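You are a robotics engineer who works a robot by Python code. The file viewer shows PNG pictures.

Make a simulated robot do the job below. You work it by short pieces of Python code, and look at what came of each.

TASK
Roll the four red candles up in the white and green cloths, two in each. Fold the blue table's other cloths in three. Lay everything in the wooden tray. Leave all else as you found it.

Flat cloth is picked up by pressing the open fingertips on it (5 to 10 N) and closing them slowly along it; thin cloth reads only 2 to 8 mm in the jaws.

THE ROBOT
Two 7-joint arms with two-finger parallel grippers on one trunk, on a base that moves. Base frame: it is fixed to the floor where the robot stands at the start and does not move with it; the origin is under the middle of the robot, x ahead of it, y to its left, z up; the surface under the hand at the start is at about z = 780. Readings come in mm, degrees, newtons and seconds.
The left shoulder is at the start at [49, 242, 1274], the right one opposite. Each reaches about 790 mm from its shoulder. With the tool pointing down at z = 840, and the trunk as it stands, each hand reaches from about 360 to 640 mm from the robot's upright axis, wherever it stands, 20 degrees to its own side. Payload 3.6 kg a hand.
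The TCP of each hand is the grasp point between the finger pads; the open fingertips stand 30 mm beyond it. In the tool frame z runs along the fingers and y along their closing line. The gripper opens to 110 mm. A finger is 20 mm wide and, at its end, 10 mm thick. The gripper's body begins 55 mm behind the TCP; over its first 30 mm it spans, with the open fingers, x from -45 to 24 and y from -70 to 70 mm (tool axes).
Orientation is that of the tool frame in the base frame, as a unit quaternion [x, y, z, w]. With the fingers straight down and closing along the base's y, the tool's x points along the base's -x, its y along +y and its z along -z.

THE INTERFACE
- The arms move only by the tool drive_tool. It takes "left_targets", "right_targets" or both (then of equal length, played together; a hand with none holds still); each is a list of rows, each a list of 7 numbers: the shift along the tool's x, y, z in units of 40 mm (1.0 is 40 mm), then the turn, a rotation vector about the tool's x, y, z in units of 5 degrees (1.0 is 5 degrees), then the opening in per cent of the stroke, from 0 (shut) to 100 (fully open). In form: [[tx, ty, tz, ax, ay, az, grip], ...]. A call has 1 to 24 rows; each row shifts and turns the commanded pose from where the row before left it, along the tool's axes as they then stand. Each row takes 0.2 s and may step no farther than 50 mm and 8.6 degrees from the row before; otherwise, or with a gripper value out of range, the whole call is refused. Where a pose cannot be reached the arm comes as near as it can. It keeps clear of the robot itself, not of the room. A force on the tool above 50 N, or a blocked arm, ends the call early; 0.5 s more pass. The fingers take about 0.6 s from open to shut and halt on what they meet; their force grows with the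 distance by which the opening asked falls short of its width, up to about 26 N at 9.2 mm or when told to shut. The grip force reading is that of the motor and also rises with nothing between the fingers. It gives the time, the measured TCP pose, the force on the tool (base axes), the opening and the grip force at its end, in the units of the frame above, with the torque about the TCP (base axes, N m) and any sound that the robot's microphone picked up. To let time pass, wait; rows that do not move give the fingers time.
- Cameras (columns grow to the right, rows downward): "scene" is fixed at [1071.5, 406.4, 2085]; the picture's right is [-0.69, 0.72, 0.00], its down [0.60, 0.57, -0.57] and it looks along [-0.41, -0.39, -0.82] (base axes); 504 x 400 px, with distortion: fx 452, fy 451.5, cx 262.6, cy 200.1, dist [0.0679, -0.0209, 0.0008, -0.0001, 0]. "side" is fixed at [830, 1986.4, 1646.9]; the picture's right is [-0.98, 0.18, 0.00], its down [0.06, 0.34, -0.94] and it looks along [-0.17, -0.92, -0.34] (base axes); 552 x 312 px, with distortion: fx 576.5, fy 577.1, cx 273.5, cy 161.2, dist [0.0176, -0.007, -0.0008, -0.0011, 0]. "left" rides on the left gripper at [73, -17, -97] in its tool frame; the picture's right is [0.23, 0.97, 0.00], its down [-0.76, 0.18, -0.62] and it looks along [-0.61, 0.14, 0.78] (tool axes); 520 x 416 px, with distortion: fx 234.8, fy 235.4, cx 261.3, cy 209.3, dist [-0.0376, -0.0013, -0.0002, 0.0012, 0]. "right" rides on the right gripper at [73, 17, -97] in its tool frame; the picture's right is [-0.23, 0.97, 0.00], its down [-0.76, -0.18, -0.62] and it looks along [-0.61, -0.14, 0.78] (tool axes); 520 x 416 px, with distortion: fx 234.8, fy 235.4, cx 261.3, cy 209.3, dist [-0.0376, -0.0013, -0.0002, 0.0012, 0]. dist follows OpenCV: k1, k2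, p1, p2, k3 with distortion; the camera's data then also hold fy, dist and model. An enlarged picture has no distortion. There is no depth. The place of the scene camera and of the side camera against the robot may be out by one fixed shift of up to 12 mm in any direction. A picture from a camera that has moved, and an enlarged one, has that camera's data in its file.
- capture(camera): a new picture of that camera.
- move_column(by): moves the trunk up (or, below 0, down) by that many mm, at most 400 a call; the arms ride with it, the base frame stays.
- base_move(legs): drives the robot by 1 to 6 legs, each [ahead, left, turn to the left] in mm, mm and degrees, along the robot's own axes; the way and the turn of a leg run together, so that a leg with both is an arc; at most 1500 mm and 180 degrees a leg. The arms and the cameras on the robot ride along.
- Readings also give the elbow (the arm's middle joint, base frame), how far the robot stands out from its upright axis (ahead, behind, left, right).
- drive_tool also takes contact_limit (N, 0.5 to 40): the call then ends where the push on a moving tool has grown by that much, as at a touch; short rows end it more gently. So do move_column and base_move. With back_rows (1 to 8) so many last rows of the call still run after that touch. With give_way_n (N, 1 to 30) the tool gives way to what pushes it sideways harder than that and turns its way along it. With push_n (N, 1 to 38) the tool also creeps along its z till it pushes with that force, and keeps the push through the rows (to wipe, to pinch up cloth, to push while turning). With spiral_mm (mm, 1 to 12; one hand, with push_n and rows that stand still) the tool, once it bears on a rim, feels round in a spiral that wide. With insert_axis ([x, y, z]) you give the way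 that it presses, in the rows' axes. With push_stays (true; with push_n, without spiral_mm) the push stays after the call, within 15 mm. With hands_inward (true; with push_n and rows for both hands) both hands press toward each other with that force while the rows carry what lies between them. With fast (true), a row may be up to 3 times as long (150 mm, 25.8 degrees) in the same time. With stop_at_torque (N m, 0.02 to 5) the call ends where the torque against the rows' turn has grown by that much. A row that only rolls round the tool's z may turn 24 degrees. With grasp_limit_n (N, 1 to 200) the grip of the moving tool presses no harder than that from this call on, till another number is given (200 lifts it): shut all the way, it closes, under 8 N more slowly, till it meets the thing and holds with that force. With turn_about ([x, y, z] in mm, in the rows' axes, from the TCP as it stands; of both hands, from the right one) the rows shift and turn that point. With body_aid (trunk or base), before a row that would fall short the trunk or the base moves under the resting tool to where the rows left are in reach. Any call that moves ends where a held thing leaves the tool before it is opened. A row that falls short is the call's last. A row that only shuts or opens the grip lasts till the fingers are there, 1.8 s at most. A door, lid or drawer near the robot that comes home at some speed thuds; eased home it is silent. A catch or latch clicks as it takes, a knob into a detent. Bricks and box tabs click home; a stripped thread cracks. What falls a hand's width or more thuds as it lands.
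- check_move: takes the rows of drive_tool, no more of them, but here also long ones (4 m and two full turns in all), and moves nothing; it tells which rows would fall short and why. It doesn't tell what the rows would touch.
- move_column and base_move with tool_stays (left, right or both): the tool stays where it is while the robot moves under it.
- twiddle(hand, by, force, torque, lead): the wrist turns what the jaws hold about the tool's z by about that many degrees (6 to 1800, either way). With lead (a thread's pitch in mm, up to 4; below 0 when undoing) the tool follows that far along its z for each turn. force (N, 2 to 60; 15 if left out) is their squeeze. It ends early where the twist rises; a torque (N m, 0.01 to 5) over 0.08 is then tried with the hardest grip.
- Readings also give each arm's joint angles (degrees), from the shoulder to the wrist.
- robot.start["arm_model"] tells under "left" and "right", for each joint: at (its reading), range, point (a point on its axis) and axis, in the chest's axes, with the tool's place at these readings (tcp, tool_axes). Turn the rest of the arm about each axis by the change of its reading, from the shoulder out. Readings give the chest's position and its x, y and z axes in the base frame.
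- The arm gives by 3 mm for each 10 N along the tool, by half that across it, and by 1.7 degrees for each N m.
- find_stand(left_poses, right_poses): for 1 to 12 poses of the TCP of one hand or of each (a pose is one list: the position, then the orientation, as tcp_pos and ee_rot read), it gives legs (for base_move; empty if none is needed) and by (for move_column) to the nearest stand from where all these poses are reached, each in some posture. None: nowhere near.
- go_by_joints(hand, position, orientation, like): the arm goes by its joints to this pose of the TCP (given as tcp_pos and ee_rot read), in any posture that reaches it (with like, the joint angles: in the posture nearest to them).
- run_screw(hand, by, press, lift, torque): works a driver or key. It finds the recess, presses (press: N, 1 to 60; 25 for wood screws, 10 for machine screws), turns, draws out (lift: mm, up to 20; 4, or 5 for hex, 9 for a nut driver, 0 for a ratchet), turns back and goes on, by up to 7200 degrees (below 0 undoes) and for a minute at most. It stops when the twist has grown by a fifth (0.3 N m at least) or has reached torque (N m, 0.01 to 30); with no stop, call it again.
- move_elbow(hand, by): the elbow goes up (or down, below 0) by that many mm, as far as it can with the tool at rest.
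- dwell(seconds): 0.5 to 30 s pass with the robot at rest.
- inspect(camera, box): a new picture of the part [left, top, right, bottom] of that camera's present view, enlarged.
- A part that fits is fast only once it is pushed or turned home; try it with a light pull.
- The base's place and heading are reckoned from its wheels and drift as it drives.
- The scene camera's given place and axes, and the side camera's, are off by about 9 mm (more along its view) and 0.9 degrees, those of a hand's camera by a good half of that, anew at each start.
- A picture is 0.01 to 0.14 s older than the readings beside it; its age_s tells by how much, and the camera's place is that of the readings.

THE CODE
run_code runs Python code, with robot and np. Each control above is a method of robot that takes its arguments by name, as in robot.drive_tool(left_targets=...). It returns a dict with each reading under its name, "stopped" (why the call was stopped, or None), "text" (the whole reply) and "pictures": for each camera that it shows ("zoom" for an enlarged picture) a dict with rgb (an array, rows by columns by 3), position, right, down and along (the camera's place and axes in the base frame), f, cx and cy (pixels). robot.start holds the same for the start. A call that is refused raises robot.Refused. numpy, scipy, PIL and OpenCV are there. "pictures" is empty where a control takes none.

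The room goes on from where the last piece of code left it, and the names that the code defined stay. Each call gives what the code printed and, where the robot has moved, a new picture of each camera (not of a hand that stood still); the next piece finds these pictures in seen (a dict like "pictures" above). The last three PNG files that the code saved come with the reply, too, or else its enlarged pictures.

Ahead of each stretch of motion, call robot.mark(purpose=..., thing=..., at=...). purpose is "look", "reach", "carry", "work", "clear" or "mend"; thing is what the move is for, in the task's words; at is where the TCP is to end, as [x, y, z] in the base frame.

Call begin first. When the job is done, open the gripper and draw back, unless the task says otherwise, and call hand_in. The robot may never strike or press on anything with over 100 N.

Request:
begin()

```text
The code runs in /workdir/runs/start0.
t: 0.0
left_tcp_pos: [281.3, -38.6, 1032.2]
left_ee_rot: [-0.001, 1.0, 0.002, -0.003]
left_wrist_force: [0.0, 0.0, 0.0]
left_torque: [0.0, 0.0, 0.0]
left_opening: 110.0
left_finger_force: 0.0
left_joint angles: [80.9, 5.2, -89.1, 115.9, 117.6, -117.8, 149.8]
left_elbow: [353.0, 241.0, 1201.2]
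right_tcp_pos: [371.7, -427.8, 987.7]
right_ee_rot: [-0.003, 1.0, 0.003, 0.001]
right_wrist_force: [0.0, 0.0, 0.0]
right_torque: [0.0, 0.0, 0.0]
right_opening: 110.0
right_finger_force: 0.0
right_joint angles: [43.3, 80.1, -51.5, 111.8, 108.1, -97.5, 59.1]
right_elbow: [110.1, -545.0, 1226.0]
trunk travel left (down, up): [-389.0, 374.0]
robot x, y, heading: [2.2, 1.8, -0.1]
stands out: [430.0, 270.0, 310.0, 610.0]
chest position: [29.1, -0.4, 1275.8]
chest axes: [[0.9968, 0.0, -0.0799], [0.0, 1.0, 0.0002], [0.0799, -0.0002, 0.9968]]
at 0 s; pictures: scene, right, left, side
```

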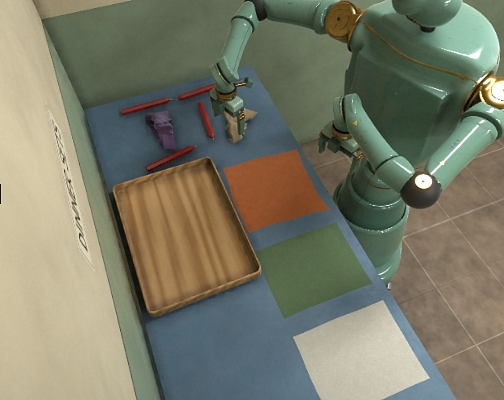

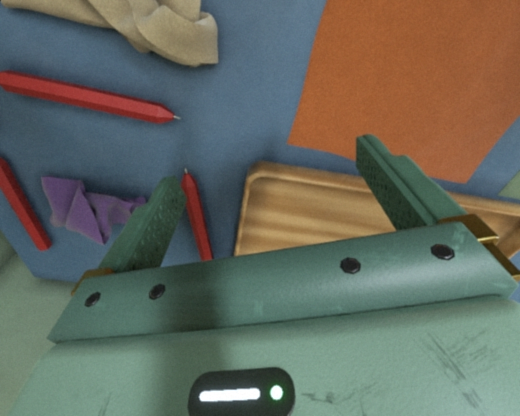

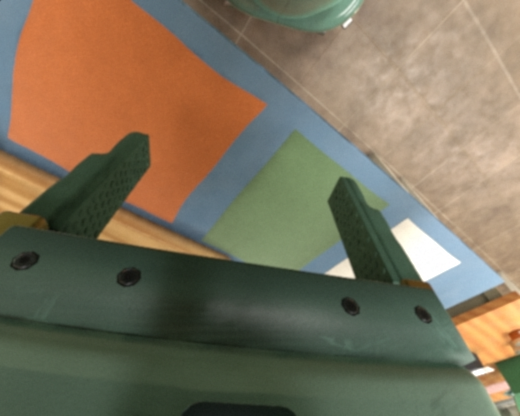

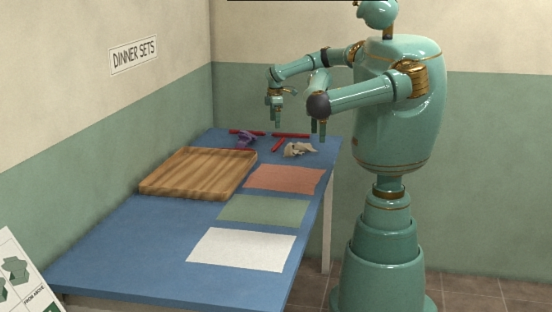

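```python
import cv2, os
from PIL import Image
print(robot.start.keys())
print(robot.start['arm_model'])
for k,p in robot.start['pictures'].items():
    print(k,{a:b for a,b in p.items() if a!='rgb'}, p['rgb'].shape)
def save(p,name):
    Image.fromarray(p['rgb'] if isinstance(p,dict) else p).save(name)
z1=robot.inspect(camera='scene',box=[100,60,280,200])['pictures']['zoom']
print({a:b for a,b in z1.items() if a!='rgb'}, z1['rgb'].shape)
save(z1,'z1.png')
z2=robot.inspect(camera='side',box=[200,110,340,190])['pictures']['zoom']
save(z2,'z2.png')
z3=robot.inspect(camera='side',box=[0,100,400,312])['pictures']['zoom']
save(z3,'z3.png')
```

```text
dict_keys(['stopped', 'text', 't', 'left_tcp_pos', 'left_ee_rot', 'left_wrist_force', 'left_torque', 'left_opening', 'left_finger_force', 'left_joint angles', 'left_elbow', 'right_tcp_pos', 'right_ee_rot', 'right_wrist_force', 'right_torque', 'right_opening', 'right_finger_force', 'right_joint angles', 'right_elbow', 'trunk travel left (down, up)', 'robot x, y, heading', 'stands out', 'chest position', 'chest axes', 'pictures', 'arm_model'])
{'left': {'at': [80.88, 5.17, -89.05, 115.87, 117.57, -117.85, 149.76], 'range': [[-66.0, 170.0], [-23.0, 147.0], [-147.0, 147.0], [2.0, 144.0], [-164.0, 164.0], [-164.0, 164.0], [-172.0, 172.0]], 'point': [[19.5, 174.0, 0.2], [19.5, 242.0, 0.2], [111.5, 250.4, -14.6], [329.0, 241.1, -48.9], [324.0, 144.6, -46.5], [256.1, -38.6, -32.6], [260.3, -38.4, -87.4]], 'axis': [[0.0, -1.0, 0.0002], [0.1581, 0.0002, 0.9874], [-0.9834, -0.0901, 0.1574], [-0.1566, -0.0167, -0.9875], [0.3467, 0.9353, -0.0708], [-0.4737, 0.7458, 0.4684], [-0.0756, -0.0035, 0.9971]], 'slides': [False, False, False, False, False, False, False], 'tcp': [270.5, -37.9, -222.1], 'tool_axes': [[-0.9971, -0.0011, -0.0756], [-0.0014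, 1.0, 0.0035], [0.0756, 0.0035, -0.9971]]}, 'right': {'at': [43.28, 80.09, -51.5, 111.85, 108.08, -97.54, 59.06], 'range': [[-66.0, 170.0], [-23.0, 147.0], [-147.0, 147.0], [2.0, 144.0], [-164.0, 164.0], [-164.0, 164.0], [-172.0, 172.0]], 'point': [[19.5, -173.4, 0.3], [19.5, -241.4, 0.3], [30.5, -333.6, -11.4], [84.9, -544.8, -42.6], [178.7, -524.7, -54.7], [348.6, -428.5, -69.9], [353.1, -428.2, -124.7]], 'axis': [[0.0, -1.0, 0.0002], [-0.7277, -0.0001, -0.6859], [0.118, -0.9851, -0.125], [0.1489, -0.1069, 0.9831], [0.8673, 0.4916, -0.0779], [0.7847, -0.4368, -0.4397], [0.0822, 0.0059, -0.9966]], 'slides': [False, False, False, False, False, False, False], 'tcp': [364.2, -427.4, -259.3], 'tool_axes': [[-0.9966, -0.0072, -0.0822], [-0.0077, 1.0, 0.0053], [0.0822, 0.0059, -0.9966]]}}
scene {'position': array([1071.5,  406.4, 2085. ]), 'right': array([-0.691 ,  0.7229,  0.    ]), 'down': array([ 0.5959,  0.5696, -0.566 ]), 'along': array([-0.4092, -0.3911, -0.8244]), 'f': 452.0, 'cx': 262.6, 'cy': 200.1, 'fy': 451.5, 'dist': array([ 0.0679, -0.0209,  0.0008, -0.0001,  0.    ]), 'model': 'radial', 'age_s': 0.116} (400, 504, 3)
right {'position': array([ 298.1, -412.7, 1084.9]), 'right': array([0.222 , 0.9751, 0.0064]), 'down': array([ 0.7614, -0.1774,  0.6235]), 'along': array([ 0.6091, -0.1335, -0.7818]), 'f': 234.8, 'cx': 261.3, 'cy': 209.3, 'fy': 235.4, 'dist': array([-0.0376, -0.0013, -0.0002,  0.0012,  0.    ]), 'model': 'radial', 'age_s': 0.016} (416, 520, 3)
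left {'position': array([ 210. ,  -54.9, 1130. ]), 'right': array([-0.2265,  0.974 ,  0.0048]), 'down': array([0.7647, 0.1748, 0.6203]), 'along': array([ 0.6033,  0.1441, -0.7844]), 'f': 234.8, 'cx': 261.3, 'cy': 209.3, 'fy': 235.4, 'dist': array([-0.0376, -0.0013, -0.0002,  0.0012,  0.    ]), 'model': 'radial', 'age_s': 0.019} (416, 520, 3)
side {'position': array([ 830. , 1986.4, 1646.9]), 'right': array([-0.9841,  0.1777,  0.    ]), 'down': array([ 0.0608,  0.3368, -0.9396]), 'along': array([-0.167 , -0.9246, -0.3423]), 'f': 576.5, 'cx': 273.5, 'cy': 161.2, 'fy': 577.1, 'dist': array([ 0.0176, -0.007 , -0.0008, -0.0011,  0.    ]), 'model': 'radial', 'age_s': 0.094} (312, 552, 3)
{'position': array([1071.5,  406.4, 2085. ]), 'right': array([-0.691 ,  0.7229,  0.    ]), 'down': array([ 0.5959,  0.5696, -0.566 ]), 'along': array([-0.4092, -0.3911, -0.8244]), 'f': 1275.2, 'cx': 454.7, 'cy': 394.5, 'age_s': 0.116} (396, 504, 3)
at 0 s; pictures: z1.png, z2.png, z3.png
```

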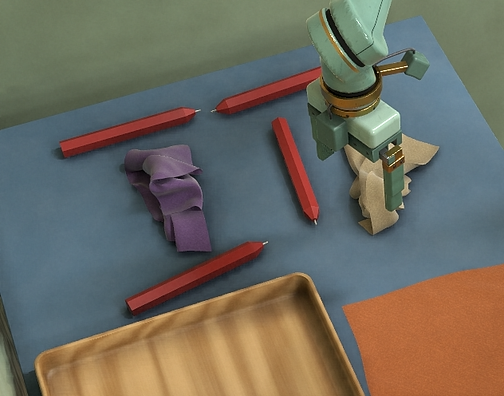

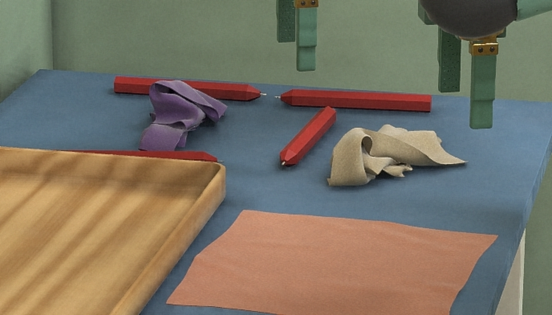

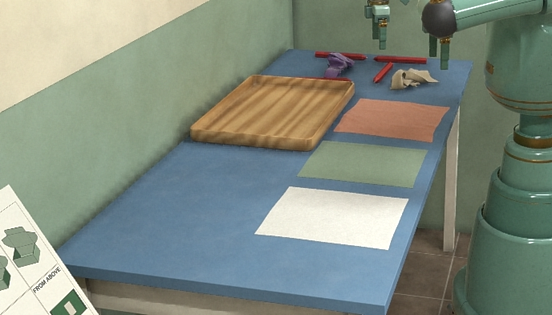

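```python
z=robot.inspect(camera='side',box=[0,215,110,312])['pictures']['zoom']; save(z,'z1.png')
z=robot.inspect(camera='left',box=[380,200,520,416])['pictures']['zoom']; save(z,'z2.png')
z=robot.inspect(camera='right',box=[0,0,260,280])['pictures']['zoom']; save(z,'z3.png')
```

```text
at 0 s; pictures: z1.png, z2.png, z3.png
```

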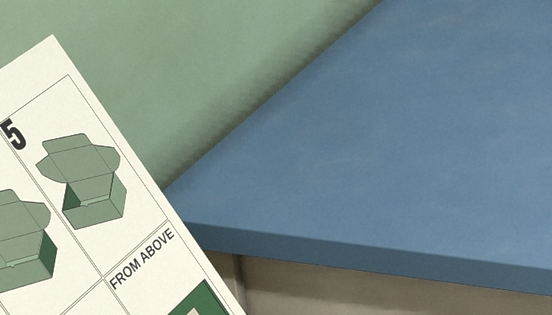

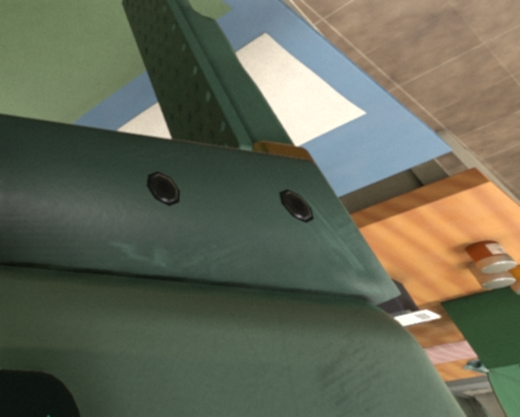

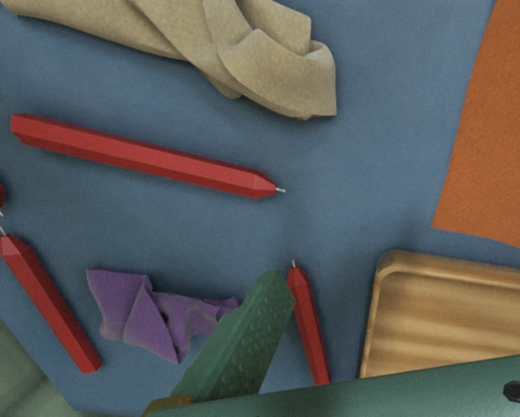

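```python
from scipy.spatial.transform import Rotation as Rot
def cam(p):
    K=np.array([[p['f'],0,p['cx']],[0,p.get('fy',p['f']),p['cy']],[0,0,1.]])
    d=np.array(p.get('dist',np.zeros(5)),float)
    R=np.array([p['right'],p['down'],p['along']],float)
    return K,d,R,np.array(p['position'],float)
def ray(p,uv):
    K,d,R,c=cam(p)
    n=cv2.undistortPoints(np.array(uv,float).reshape(-1,1,2),K,d).reshape(-1,2)
    v=np.c_[n,np.ones(len(n))]@R
    return c,v/np.linalg.norm(v,axis=1)[:,None]
def px2w(p,uv,z=780):
    c,v=ray(p,uv)
    t=(z-c[2])/v[:,2]
    return c+v*t[:,None]
def w2px(p,P):
    K,d,R,c=cam(p)
    P=np.array(P,float).reshape(-1,3)
    Q=(P-c)@R.T
    x=Q[:,0]/Q[:,2]; y=Q[:,1]/Q[:,2]
    r2=x*x+y*y
    k=1+d[0]*r2+d[1]*r2*r2
    xd=x*k+2*d[2]*x*y+d[3]*(r2+2*x*x); yd=y*k+d[2]*(r2+2*y*y)+2*d[3]*x*y
    out=np.c_[K[0,0]*xd+K[0,2],K[1,1]*yd+K[1,2]]
    out[(Q[:,2]<=0)|(r2>4)]=-1000
    return out
def tri(pairs):
    A=np.zeros((3,3));b=np.zeros(3);rs=[]
    for p,uv in pairs:
        c,v=ray(p,[uv]);v=v[0];M=np.eye(3)-np.outer(v,v);A+=M;b+=M@c;rs.append((c,M))
    X=np.linalg.solve(A,b)
    return X,[round(float(np.linalg.norm(M@(X-c))),1) for c,M in rs]
def top(ps,xr,yr,s=1.0,z=780,grid=50):
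    # picture: up=+x, left=+y
    if isinstance(ps,dict): ps=[ps]
    xs=np.arange(xr[1],xr[0],-1/s); ys=np.arange(yr[1],yr[0],-1/s)
    Y,X=np.meshgrid(ys,xs)
    P=np.c_[X.ravel(),Y.ravel(),np.full(X.size,z)]
    img=np.zeros(X.shape+(3,),np.uint8)
    for p in ps:
        uv=w2px(p,P).astype(np.float32).reshape(X.shape+(2,))
        im=cv2.remap(p['rgb'],uv[...,0],uv[...,1],cv2.INTER_CUBIC)
        h,w=p['rgb'].shape[:2]
        m=(uv[...,0]>=1)&(uv[...,0]<=w-2)&(uv[...,1]>=1)&(uv[...,1]<=h-2)
        img[m]=im[m]
    if grid:
        ov=img.copy()
        for x in np.arange(np.ceil(xr[0]/grid)*grid,xr[1],grid):
            r=int(round((xr[1]-x)*s)); cv2.line(ov,(0,r),(img.shape[1],r),(255,255,255),1)
        for y in np.arange(np.ceil(yr[0]/grid)*grid,yr[1],grid):
            c=int(round((yr[1]-y)*s)); cv2.line(ov,(c,0),(c,img.shape[0]),(255,255,255),1)
        img=cv2.addWeighted(ov,0.25,img,0.75,0)
        for x in np.arange(np.ceil(xr[0]/grid)*grid,xr[1],grid):
            r=int(round((xr[1]-x)*s)); cv2.putText(img,str(int(x)),(2,r-2),0,0.38,(255,255,0),1)
        for y in np.arange(np.ceil(yr[0]/grid)*grid,yr[1],grid):
            c=int(round((yr[1]-y)*s)); cv2.putText(img,str(int(y)),(c+2,11),0,0.38,(255,255,0),1)
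    return img
def zoom(camera,box):
    return robot.inspect(camera=camera,box=[int(b) for b in box])['pictures']['zoom']
def mosaic(camera,xr,yr,z=780,tile=120):
    base=robot.capture(camera=camera)['pictures'][camera]
    h,w=base['rgb'].shape[:2]
    g=np.array([[x,y,z] for x in np.linspace(*xr,12) for y in np.linspace(*yr,12)])
    uv=w2px(base,g); uv=uv[uv[:,0]>-999]
    l,t=np.maximum(uv.min(0)-3,0); r,b=np.minimum(uv.max(0)+3,[w,h])
    out=[base]
    tw=tile; th=tile*h/w
    nx=max(1,int(np.ceil((r-l)/(tw*0.9)))); ny=max(1,int(np.ceil((b-t)/(th*0.9))))
    for i in range(nx):
        for j in range(ny):
            x0=l+(r-l-tw)*(i/(nx-1) if nx>1 else .5); y0=t+(b-t-th)*(j/(ny-1) if ny>1 else .5)
            x0=min(max(x0,0),w-tw); y0=min(max(y0,0),h-th)
            out.append(zoom(camera,[x0,y0,x0+tw,y0+th]))
    return out
import time
t0=time.time()
S0=mosaic('scene',(150,950),(-950,800),tile=170)
print(len(S0),time.time()-t0)
save(top(S0,(150,950),(-950,800),s=0.9),'t1.png')
print(robot.capture(camera='scene')['text'])
```

```text
13 3.6063976287841797
taken
at 0 s; pictures: t1.png
```

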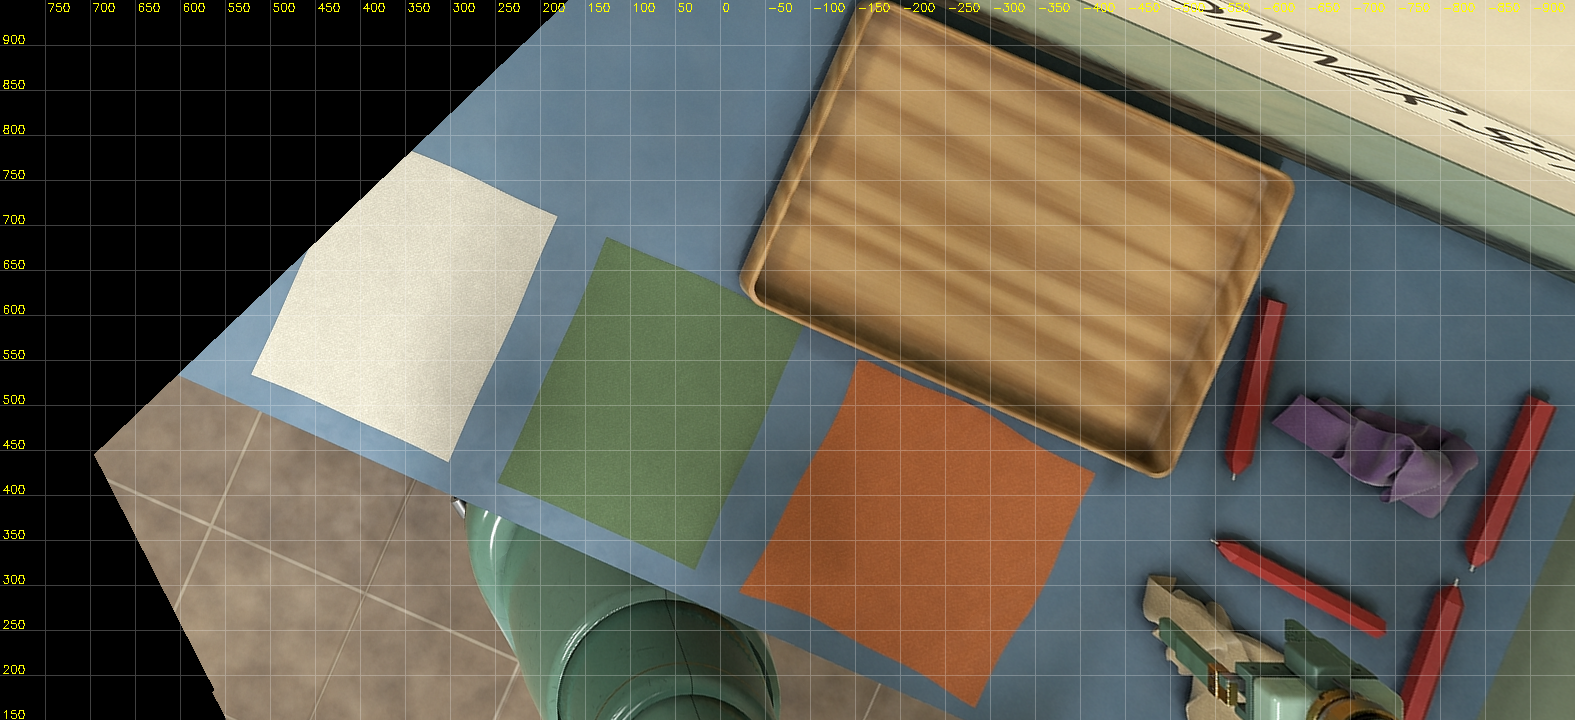

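```python
TH=np.radians(-23.5)
U=np.array([np.cos(TH),np.sin(TH),0]);V=np.array([-np.sin(TH),np.cos(TH),0]);Z=np.array([0,0,1.])
RT=np.c_[U,V,Z]
def T2W(p): return np.array(p,float)@RT.T
def W2T(p): return np.array(p,float)@RT
def pT(p):
    q=dict(p)
    for k in ['position','right','down','along']: q[k]=W2T(p[k])
    return q
def topT(ps,ur,vr,s=1.0,z=780,grid=50):
    if isinstance(ps,dict): ps=[ps]
    return top([pT(p) for p in ps],ur,vr,s,z,grid)
def mosaicT(camera,ur,vr,z=780,tile=120):
    base=robot.capture(camera=camera)['pictures'][camera]
    h,w=base['rgb'].shape[:2]
    g=T2W([[x,y,z] for x in np.linspace(*ur,25) for y in np.linspace(*vr,25)])
    uv=w2px(base,g); uv=uv[(uv[:,0]>-5)&(uv[:,1]>-5)&(uv[:,0]<w+5)&(uv[:,1]<h+5)]
    l,t=np.maximum(uv.min(0)-3,0); r,b=np.minimum(uv.max(0)+3,[w,h])
    out=[base]
    tw=tile; th=tile*h/w
    nx=max(1,int(np.ceil((r-l-tw)/(tw*0.9)))+1); ny=max(1,int(np.ceil((b-t-th)/(th*0.9)))+1)
    for i in range(nx):
        for j in range(ny):
            x0=l+(r-l-tw)*(i/(nx-1) if nx>1 else .5); y0=t+(b-t-th)*(j/(ny-1) if ny>1 else .5)
            x0=min(max(x0,0),w-tw); y0=min(max(y0,0),h-th)
            if ((uv[:,0]>x0-3)&(uv[:,0]<x0+tw+3)&(uv[:,1]>y0-3)&(uv[:,1]<y0+th+3)).any():
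                out.append(zoom(camera,[x0,y0,x0+tw,y0+th]))
    return out
S0=mosaicT('scene',(200,1000),(-850,1200),tile=170)
save(topT(S0,(200,1000),(-850,1150),s=0.8),'t1.png')
D0=mosaicT('side',(200,1000),(-850,1300),tile=170)
save(topT(D0,(200,1000),(-850,1300),s=0.75),'t2.png')
R0=mosaicT('right',(200,1000),(-850,300),tile=260)
save(topT(R0,(200,900),(-850,300),s=1.2),'t3.png')
print(W2T(robot.start['left_tcp_pos']),W2T(robot.start['right_tcp_pos']))
```

```text
[ 273.36071299   76.76959422 1032.2       ] [ 511.45608134 -244.1032709   987.7       ]
at 0 s; pictures: t1.png, t2.png, t3.png
```

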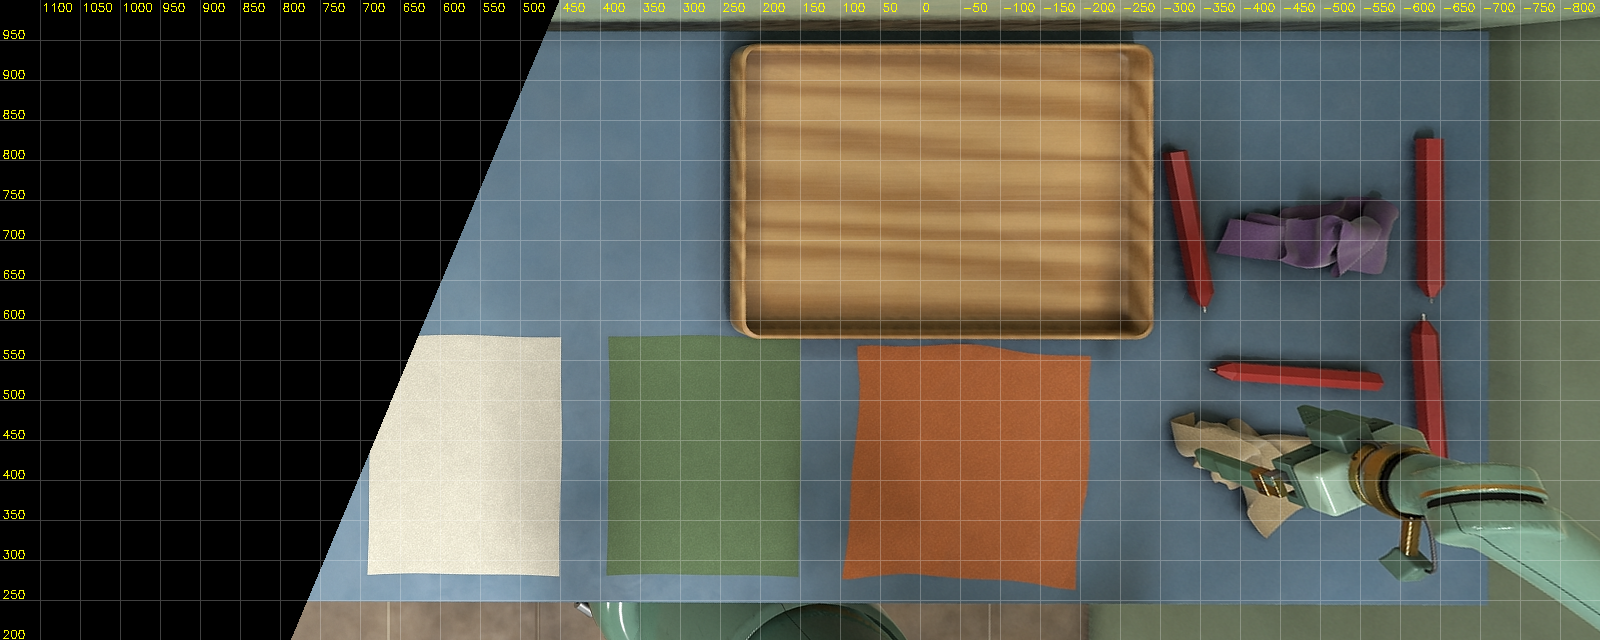

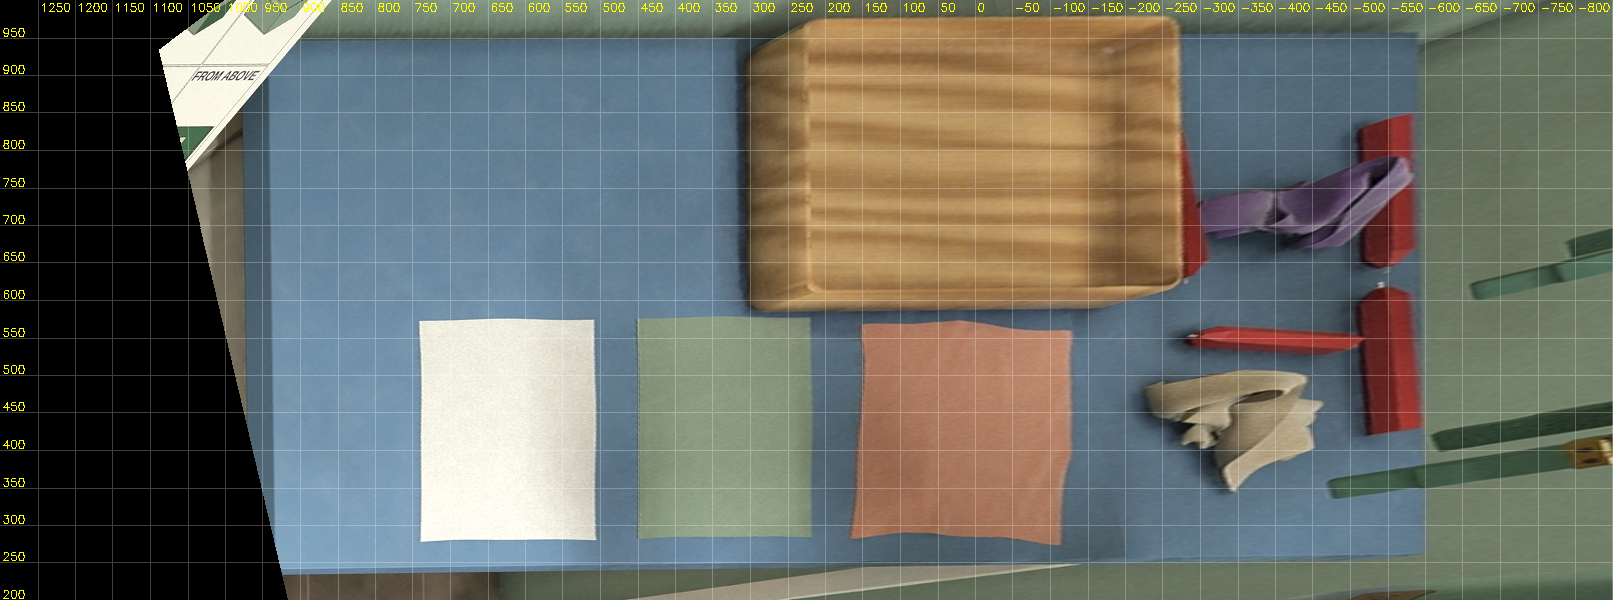

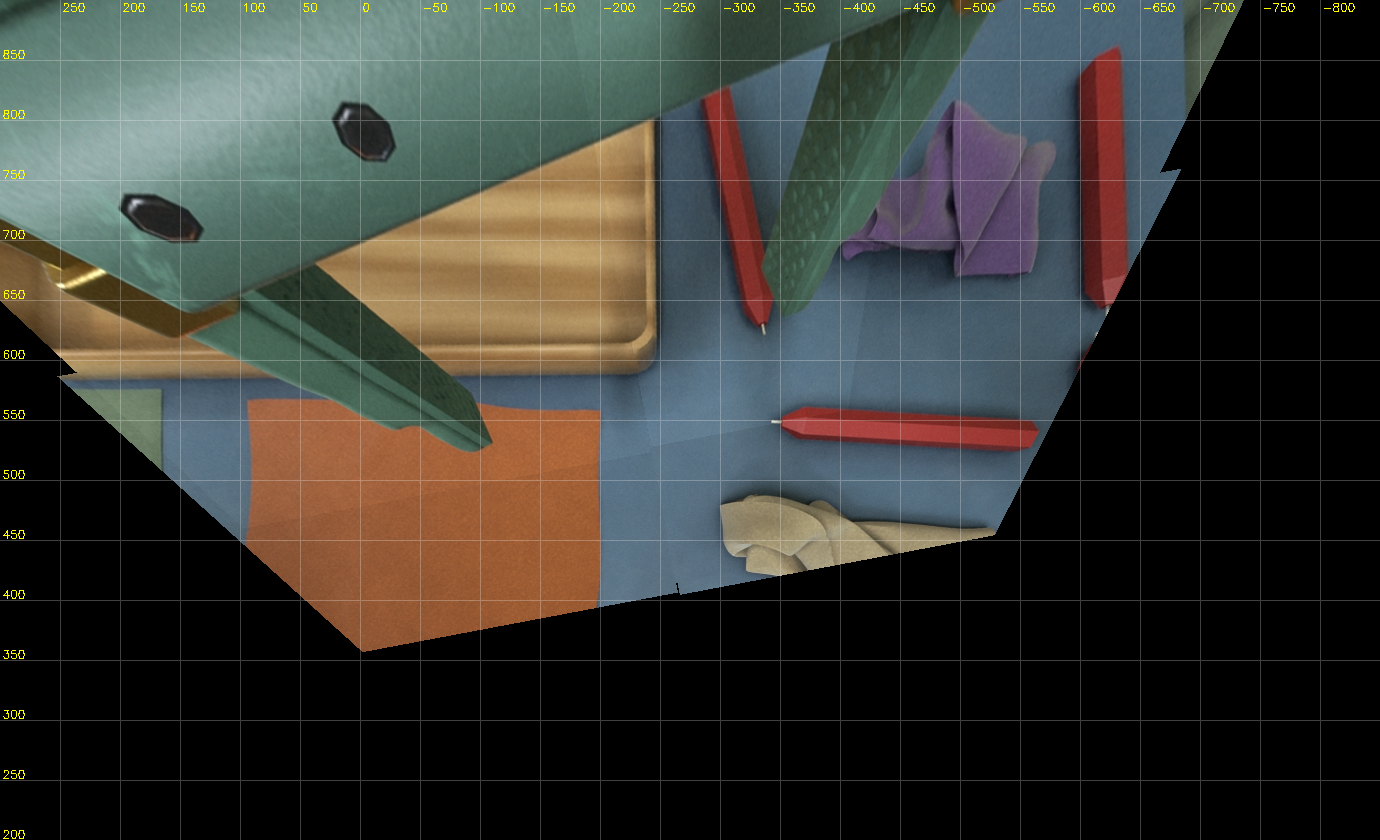

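```python
L0=mosaicT('left',(200,1000),(-400,1000),tile=200)
save(topT(L0,(200,700),(-300,1000),s=1.2),'t1.png')
save(topT(S0,(200,700),(-300,800),s=1.4),'t2.png')
```

```text
at 0 s; pictures: t1.png, t2.png
```

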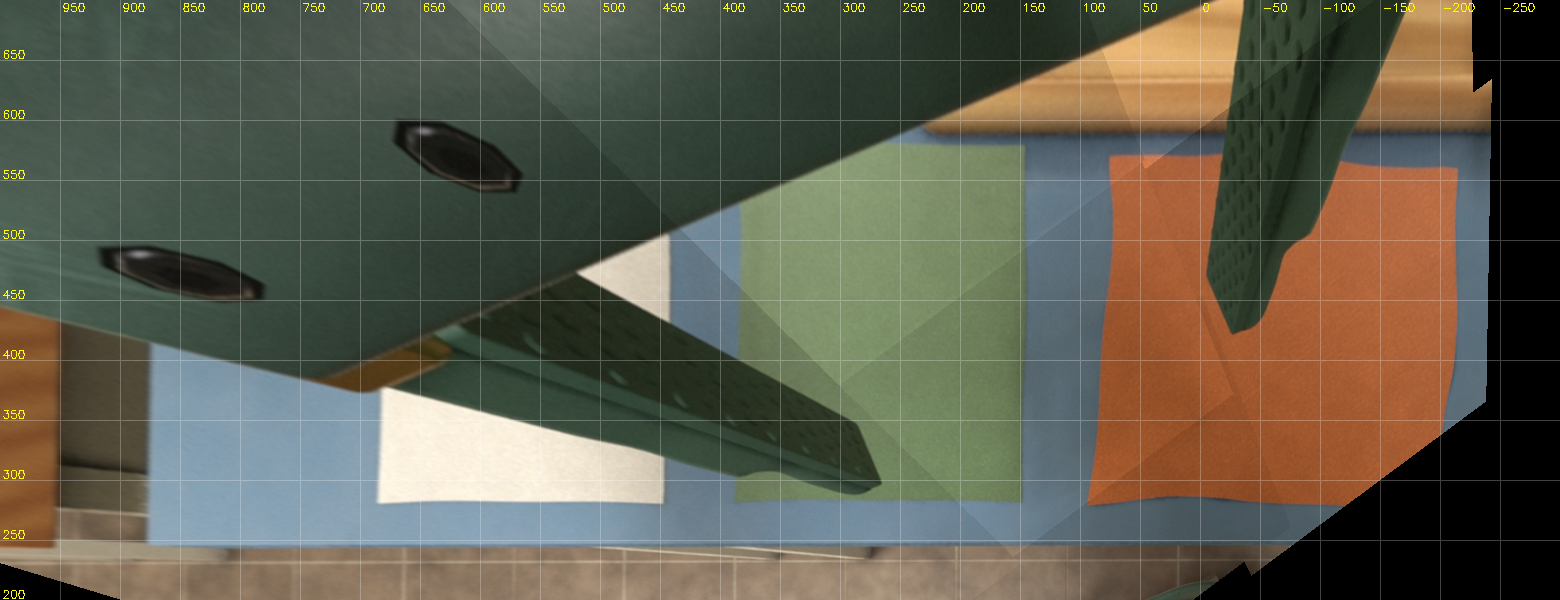

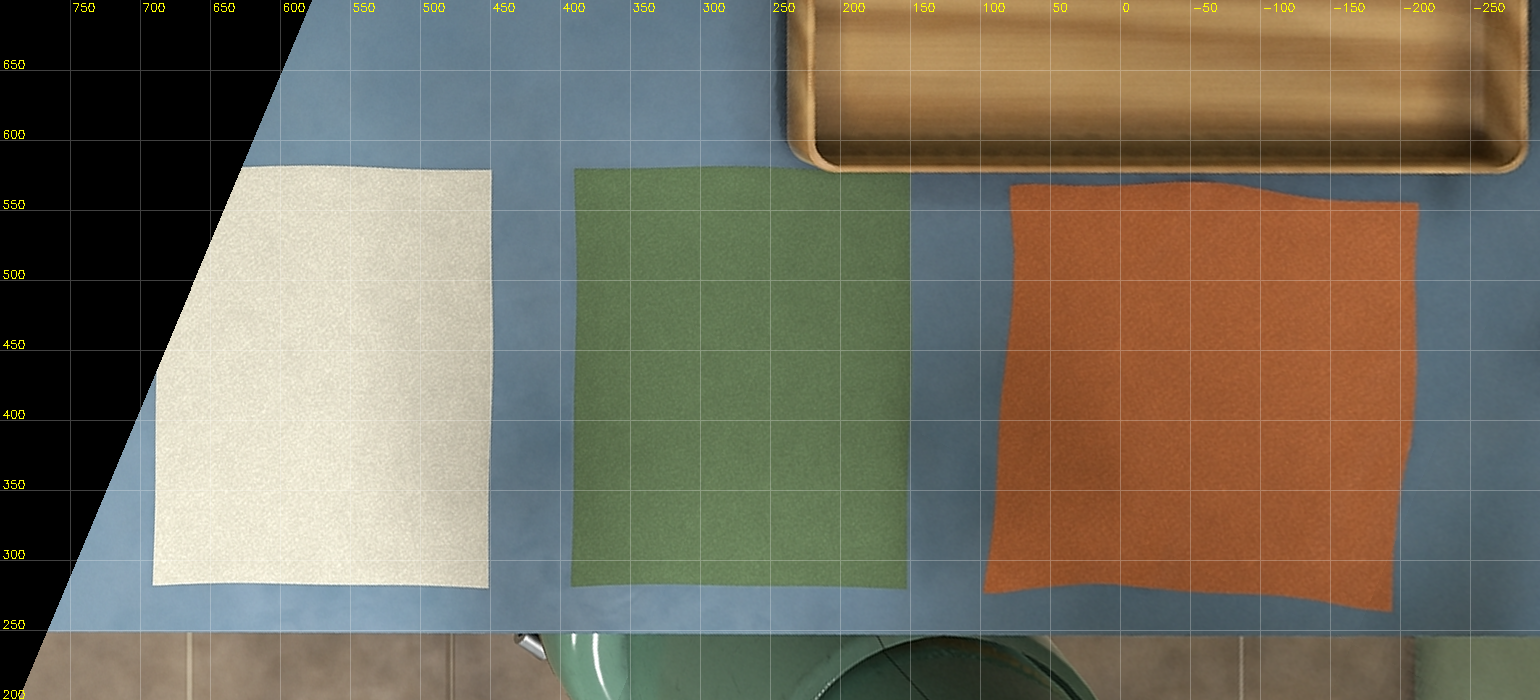

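```python
print([m for m in dir(robot) if not m.startswith('_')])
z=zoom('side',[250,0,480,312]); save(z,'z1.png')
def Rdown(yaw=0,tilt=None):
    # tool pointing down, in table frame; yaw about z (deg); yaw 0: tool x=-u, y=+v
    R0=np.diag([-1.,1,-1])
    R=Rot.from_euler('z',yaw,degrees=True).as_matrix()@R0
    if tilt is not None: R=Rot.from_rotvec(np.radians(tilt)).as_matrix()@R
    return R
def poseW(pT_,RT_):
    return list(map(float,T2W(pT_)))+list(map(float,Rot.from_matrix(RT@RT_).as_quat()))
for u in [300,400,580,700,800,880]:
    t0=time.time()
    r=robot.find_stand(left_poses=[poseW([u,120,810],Rdown())],right_poses=[poseW([u,-120,810],Rdown())])
    print(u,r['text'],round(time.time()-t0,1))
```

```text
['Refused', 'start']
300 legs: []
by: 0.0 0.1
400 legs: []
by: -100.0 0.1
580 legs: [[75.0, -75.0, 0.0], [0.0, 0.0, -15.0]]
by: -100.0 0.1
700 legs: [[150.0, -75.0, 0.0], [0.0, 0.0, -15.0]]
by: -100.0 0.1
800 legs: None
by: None 0.1
880 legs: None
by: None 0.1
at 0 s; pictures: scene, side, z1.png
```

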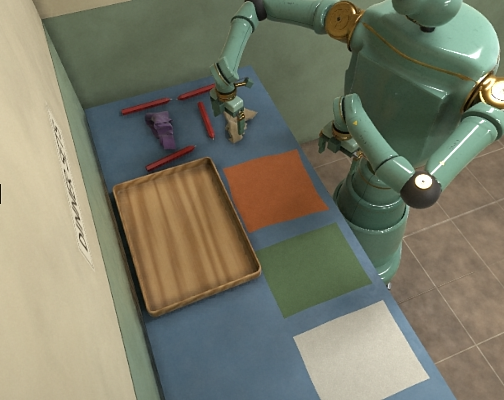

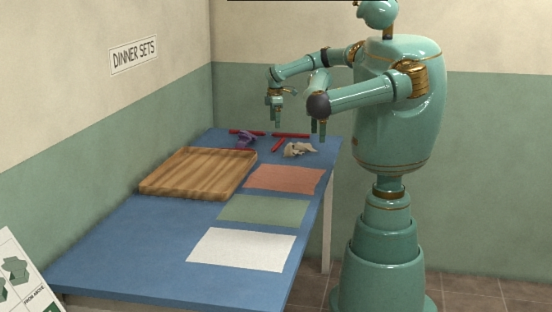

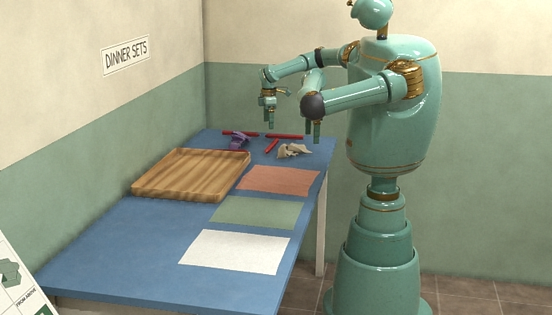

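```python
from scipy.optimize import least_squares
AM=robot.start['arm_model']
def rotm(ax,a):
    x,y,z=ax;c=np.cos(a);s=np.sin(a);C=1-c
    return np.array([[c+x*x*C,x*y*C-z*s,x*z*C+y*s],[y*x*C+z*s,c+y*y*C,y*z*C-x*s],[z*x*C-y*s,z*y*C+x*s,c+z*z*C]])
AMN={h:dict(at=np.array(AM[h]['at']),rng=np.array(AM[h]['range']),pt=np.array(AM[h]['point']),ax=np.array(AM[h]['axis'])/np.linalg.norm(AM[h]['axis'],axis=1)[:,None],tcp=np.array(AM[h]['tcp']),R=np.array(AM[h]['tool_axes']).T) for h in ['left','right']}
def fk(h,q,full=False):
    m=AMN[h];R=np.eye(3);t=np.zeros(3);pts=[];axs=[]
    for i in range(7):
        pts.append(R@m['pt'][i]+t);axs.append(R@m['ax'][i])
        Ri=rotm(m['ax'][i],np.radians(q[i]-m['at'][i]))
        t=R@(m['pt'][i]-Ri@m['pt'][i])+t;R=R@Ri
    if full: return R@m['tcp']+t,R@m['R'],np.array(pts),np.array(axs)
    return R@m['tcp']+t,R@m['R']
st=robot.start
for h in ['left','right']:
    p,R=fk(h,st[h+'_joint angles']);C=np.array(st['chest axes']).T
    print(C@p+st['chest position'],st[h+'_tcp_pos'],Rot.from_matrix(C@R).as_quat().round(3))
    p,R,pts,axs=fk(h,[0,0,0,0,0,0,0],True);print(p.round(),R.round(2),pts.round(),axs.round(2),sep='\n')
# measure the robot outline from the side camera
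sd=robot.capture(camera='side')['pictures']['side']
z=zoom('side',[300,90,480,230]); save(z,'z1.png')
print(w2px(sd,[[0,0,zz] for zz in [400,600,700,780,850,900,1000,1274]]).round())
print(st['text'][:100])
```

```text
[ 280.78127866  -37.9735346  1032.61667405] [281.3, -38.6, 1032.2] [-0.001  1.     0.002 -0.003]
[  20.  242. -790.]
[[-1. -0.  0.]
 [ 0.  1. -0.]
 [-0. -0. -1.]]
[[  20.  174.    0.]
 [  20.  242.    0.]
 [  19.  242.  -93.]
 [  49.  242. -312.]
 [  20.  242. -404.]
 [  20.  242. -600.]
 [  20.  242. -655.]]
[[ 0.   -1.    0.  ]
 [ 1.    0.    0.  ]
 [-0.    0.    1.  ]
 [-0.   -1.    0.  ]
 [-0.    0.    1.  ]
 [-0.   -0.87  0.5 ]
 [-0.    0.    1.  ]]
[ 371.59889207 -427.93434688  988.2361325 ] [371.7, -427.8, 987.7] [-0.003  1.     0.003  0.001]
[  20. -242. -790.]
[[-1.  0.  0.]
 [ 0.  1. -0.]
 [-0. -0. -1.]]
[[  20. -173.    0.]
 [  19. -241.    0.]
 [  20. -241.  -93.]
 [  49. -242. -312.]
 [  20. -241. -404.]
 [  20. -242. -600.]
 [  20. -242. -655.]]
[[ 0.   -1.    0.  ]
 [-1.    0.   -0.  ]
 [ 0.   -0.   -1.  ]
 [-0.   -1.    0.  ]
 [ 0.   -0.   -1.  ]
 [ 0.   -0.87 -0.5 ]
 [ 0.   -0.   -1.  ]]
[[385. 270.]
 [388. 227.]
 [390. 204.]
 [391. 185.]
 [392. 169.]
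 [393. 157.]
 [395. 132.]
 [401.  60.]]
t: 0.0
left_tcp_pos: [281.3, -38.6, 1032.2]
left_ee_rot: [-0.001, 1.0, 0.002, -0.003]
left_wrist_for
at 0 s; pictures: z1.png
```

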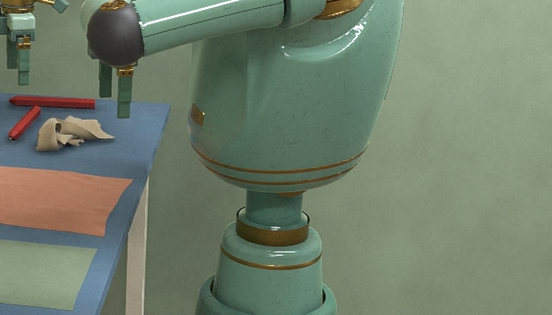

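```python
def toolW(r,h): return np.array(r[h+'_tcp_pos'],float),Rot.from_quat(r[h+'_ee_rot']).as_matrix()
def fingerpts(op):
    return np.array([[x,s*(op/2+d),30] for s in (-1,1) for d in (0,10) for x in (-10,10)],float)
ims=[];FZ={}
for h in ['left','right']:
    p,R=toolW(st,h);P=p+fingerpts(110)@R.T
    base=st['pictures'][h];uv=w2px(base,P)
    row=[]
    for k in (0,1):
        c=uv[4*k:4*k+4].mean(0)
        z=zoom(h,[c[0]-45,c[1]-25,c[0]+45,c[1]+47]);FZ[h,k]=z
        im=z['rgb'].copy()
        for q in w2px(z,P[4*k:4*k+4]): cv2.circle(im,tuple(int(round(a)) for a in q),3,(255,255,0),-1)
        print(h,k,w2px(z,P[4*k:4*k+4]).round(),z['f'])
        row.append(im)
    ims.append(np.hstack(row))
save(np.vstack(ims),'z1.png')
ims=[]
for c_ in ['scene','side']:
    row=[]
    for h in ['left','right']:
        p,R=toolW(st,h);P=p+fingerpts(110)@R.T
        c=w2px(st['pictures'][c_],P).mean(0)
        z=zoom(c_,[c[0]-40,c[1]-30,c[0]+40,c[1]+25]);FZ[c_,h]=z
        im=z['rgb'].copy()
        for q in w2px(z,P): cv2.circle(im,tuple(int(round(a)) for a in q),2,(255,255,0),-1)
        row.append(cv2.copyMakeBorder(im,0,400-im.shape[0],0,560-im.shape[1],0))
    ims.append(np.hstack(row))
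save(np.vstack(ims),'z2.png')
```

```text
left 0 [[315. 247.]
 [312.  75.]
 [220. 228.]
 [208.  53.]] 1310.1
left 1 [[181. 211.]
 [257.  69.]
 [258. 226.]
 [340.  87.]] 1333.5
right 0 [[343. 213.]
 [268.  74.]
 [266. 228.]
 [186.  92.]] 1326.9
right 1 [[211. 248.]
 [213.  77.]
 [306. 229.]
 [317.  55.]] 1321.7
at 0 s; pictures: z1.png, z2.png
```

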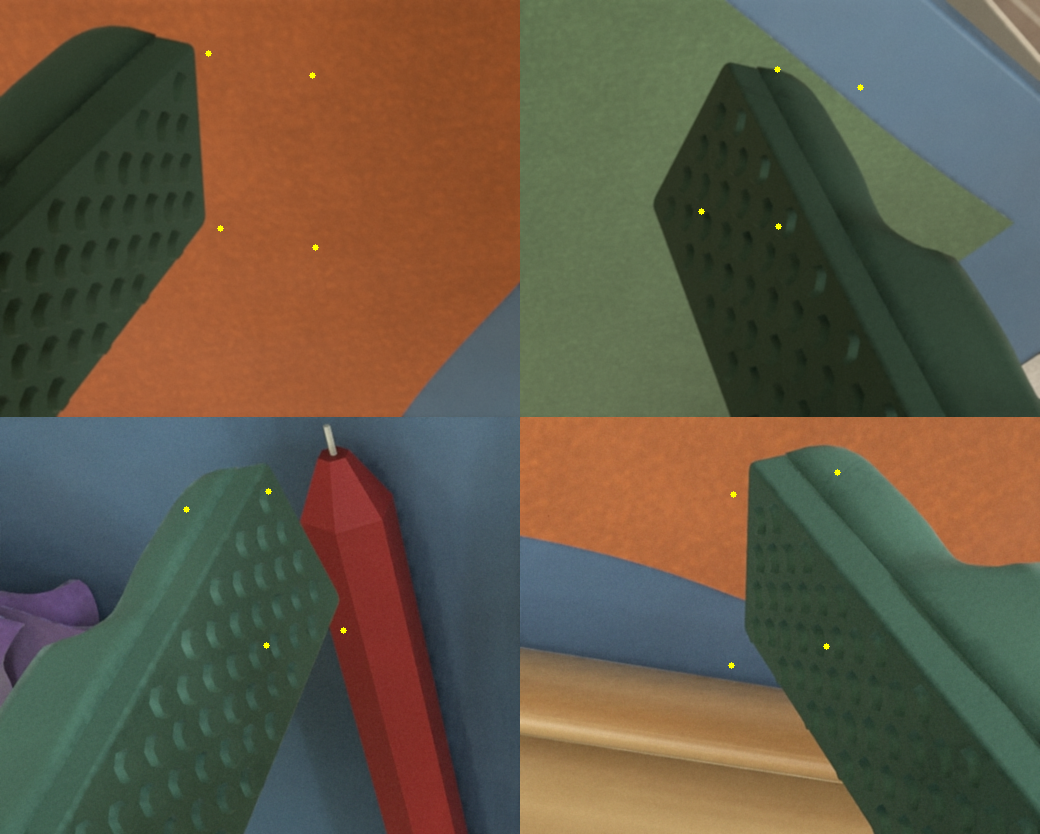

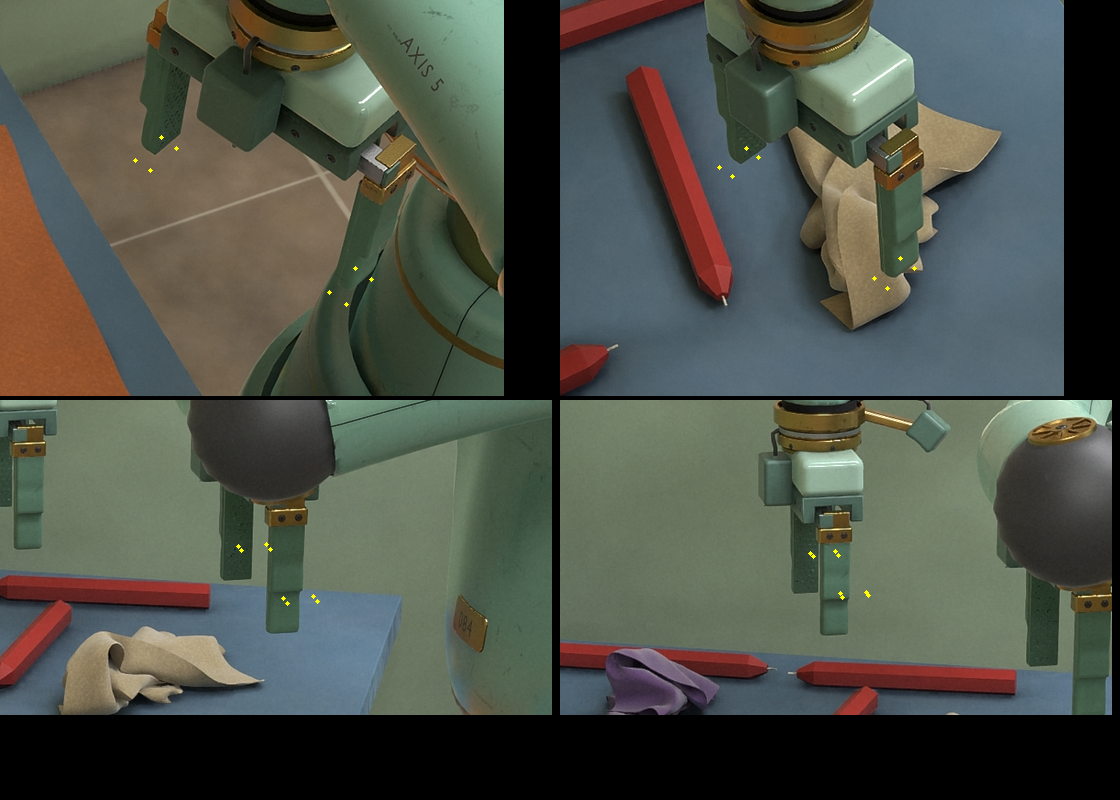

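```python
PS=st['pictures']
def backT(camname,col,row,s,u1,v1,z=780):
    P=T2W([u1-row/s,v1-col/s,z]); return w2px(PS[camname],P)[0]
obs=[] # (camname, picture, uv, pointname, sigma_px)
def addT(camname,d,s,u1,v1,sig):
    for n,(c_,r_) in d.items(): obs.append((camname,PS[camname],backT(camname,c_,r_,s,u1,v1),n,sig))
addT('scene',dict(Wnl=(153,584),Wnr=(488,588),Wfr=(491,171),Gnl=(571,586),Gnr=(906,588),Gfl=(574,169),Onl=(985,592),Onr=(1392,611),Ofl=(1010,185),Ofr=(1418,204)),1.4,700,800,0.3)
addT('left',dict(Wnl=(378,502),Wnr=(664,503),Gnl=(735,501),Gnr=(1022,502),Gfr=(1024,146),Onl=(1087,505),Ofl=(1109,156),Ofr=(1457,169)),1.2,700,1000,0.5)
addT('right',dict(Gfr=(162,390),Ofl=(248,400),Ofr=(600,411)),1.2,900,300,0.5)
addT('side',dict(Wnl=(421,541),Wnr=(596,540),Wfl=(420,322),Wfr=(594,320),Gnl=(638,537),Gnr=(811,537),Gfl=(638,319),Gfr=(810,318),Onl=(851,537),Onr=(1061,545),Ofl=(862,324),Ofr=(1072,331)),0.75,1000,1300,0.4)
for n,uv in dict(w2=(199,111),w3=(211,110),w4=(316,224),w1=(268,242)).items(): obs.append(('scene',z1,np.array(uv,float),n,1.2))
for n,uv in dict(w2=(266,95),w3=(275,97)).items(): obs.append(('side',z2,np.array(uv,float),n,1.5))
zr=zoom('right',[0,0,260,280])
for n,uv in dict(w4=(285,191),w1=(293,261)).items(): obs.append(('right',zr,np.array(uv,float),n,1.2))
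fobs=[('left',FZ['left',0],[-10,-55,30],(205,216)),('left',FZ['left',0],[10,-55,30],(193,45)),('left',FZ['left',1],[-10,55,30],(134,204)),('left',FZ['left',1],[10,55,30],(208,63)),
('right',FZ['right',0],[-10,-55,30],(339,182)),('right',FZ['right',0],[10,-55,30],(268,46)),('right',FZ['right',1],[-10,55,30],(225,214)),('right',FZ['right',1],[10,55,30],(230,47))]
def fc(c_,h,s,d):
    p,R=toolW(st,h);return (c_,FZ[c_,h],h,np.array([0,60*s,30.]),w2px(FZ[c_,h],p+R@np.array([0,60*s,30.]))[0]+d)
gobs=[fc('scene','left',-1,[5,-14]),fc('scene','right',1,[6,-9]),fc('scene','right',-1,[7,-11]),fc('side','left',1,[-17,32]),fc('side','left',-1,[-18,32]),fc('side','right',1,[-20,39]),fc('side','right',-1,[-20,39])]
def corr(p,e):
    # e: shift (3, camera axes) and turn (3, deg, camera axes)
    q=dict(p);R=np.array([p['right'],p['down'],p['along']],float)
    q['position']=np.array(p['position'])+R.T@e[:3]
    R2=(R.T@Rot.from_rotvec(np.radians(e[3:6])).as_matrix()).T
    q['right'],q['down'],q['along']=R2
    return q
names=sorted({o[3] for o in obs});cams=['scene','side','left','right']
P0={}
for n in names:
    o=[o for o in obs if o[3]==n][0];P0[n]=px2w(o[1],[o[2]],790 if n[0]=='w' else 780)[0]
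def unpack(x):
    E={c_:x[6*i:6*i+6] for i,c_ in enumerate(cams)};TO={'left':x[24:30],'right':x[30:36]};zt=780+x[36];g=x[37];ft=x[38]
    P={n:np.array([P0[n][0]+x[39+2*i],P0[n][1]+x[40+2*i],zt+(11 if n[0]=='w' else 1.5)]) for i,n in enumerate(names)}
    return E,TO,zt,g,ft,P
def res(x):
    E,TO,zt,g,ft,P=unpack(x);r=[]
    for c_,p,uv,n,sg in obs:
        X=P[n]
        if c_ in TO:
            tp,_=toolW(st,c_);X=tp+Rot.from_rotvec(-np.radians(TO[c_][3:])).apply(X-TO[c_][:3]-tp)
        r+=list((w2px(corr(p,E[c_]),X)[0]-uv)/sg)
    for h,p,pt,uv in fobs:
        tp,R=toolW(st,h);pt=np.array(pt,float)+[0,np.sign(pt[1])*g,ft]
        r+=list((w2px(corr(p,E[h]),tp+R@pt)[0]-uv)/3)
    for c_,p,h,pt,uv in gobs:
        tp,R=toolW(st,h);r+=list((w2px(corr(p,E[c_]),tp+TO[h][:3]+R@pt)[0]-uv)/3)
    for c_ in cams:
        r+=list(E[c_]/([10,10,14,.6,.6,.6] if c_ in('scene','side') else [3.5,3.5,4,.4,.4,.4]))
    for h in TO: r+=list(TO[h]/[2.2,2.2,2.2,.3,.3,.3])
    r+=[(zt-780)/4,g/1.0,ft/1.0]
    return np.array(r)
sol=least_squares(res,np.zeros(39+2*len(names)))
E,TO,zt,g,ft,P=unpack(sol.x)
np.set_printoptions(suppress=True,precision=2,linewidth=160)
print(sol.cost,E,TO,zt,g,ft,sep='\n')
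for n in names: print(n,W2T(P[n]).round(1))
print(res(sol.x).round(1))
```

```text
19.92852530897532
{'scene': array([ 2.34,  3.43, -7.91, -0.15, -0.09, -0.75]), 'side': array([ 1.57, -7.94,  1.07,  0.42,  0.31, -0.16]), 'left': array([ 7.63, -0.08,  4.43, -0.39,  0.28, -0.44]), 'right': array([ 0.04,  2.78, -1.64, -0.24, -0.21, -0.19])}
{'left': array([-0.61,  0.22,  2.84,  0.03, -0.19, -0.02]), 'right': array([ 0.61, -0.34, -3.12, -0.08, -0.  , -0.25])}
779.5419040881627
1.6137854777803453
0.3643845466339157
Gfl [577.8 400.  781. ]
Gfr [579.  159.9 781. ]
Gnl [279.5 398.4 781. ]
Gnr [280.4 158.3 781. ]
Ofl [570.6  88.8 781. ]
Ofr [ 560.9 -201.7  781. ]
Onl [278.7 103.5 781. ]
Onr [ 269.  -188.2  781. ]
Wfl [572.7 700.2 781. ]
Wfr [575.9 459.6 781. ]
Wnl [276.1 697.9 781. ]
Wnr [276.9 457.6 781. ]
w1 [ 619.6 -335.   790.5]
w2 [ 635.7 -611.5  790.5]
w3 [ 620.4 -606.1  790.5]
w4 [ 548.7 -341.1  790.5]
[ 0.4  0.  -0.2 -0.1  0.   0.1 -0.4  0.2  0.1 -0.6  0.2 -0.3  0.6  0.7  0.  -0.2 -0.   0.  -0.1  0.2 -0.3 -0.2  0.3 -0.1  0.1  0.4  0.2  0.4  0.1 -0.  -0.8
  0.2  0.4 -0.1  0.  -0.2  0.   0.1 -0.4 -0.  -0.1  0.  -0.3 -0.4 -0.3  0.2 -0.  -0.   0.1 -0.2  0.9 -0.1  0.  -0.1 -0.5  0.2  0.1 -0.2  1.   0.2 -0.2  0.4
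  0.1  0.1  0.1  0.6  0.4 -0.3 -0.2  0.3  0.  -0.3 -0.6 -0.4 -0.6 -0.2  0.4 -0.2  0.1  0.1  0.4 -0.4  0.2  1.7  0.2 -1.2 -0.3  0.3  0.2 -0.9  0.6  0.7 -0.5
 -0.2  0.2  0.7 -0.2 -1.  -0.5  0.6 -0.3 -0.1  0.2  0.1 -0.7  0.3 -0.3  0.1 -0.1 -0.2 -0.1 -0.4  0.2  0.3 -0.6 -0.2 -0.1 -1.3  0.2 -0.8  0.1  0.7  0.5 -0.3
  2.2 -0.   1.1 -1.   0.7 -1.1  0.   0.8 -0.4 -0.6 -0.5 -0.5 -0.3  0.1  1.3  0.1 -0.6 -0.1  0.3 -0.2 -1.4 -0.3 -0.  -0.8 -0.1  1.6  0.4]
at 0 s; pictures: 077_zoom.png
```

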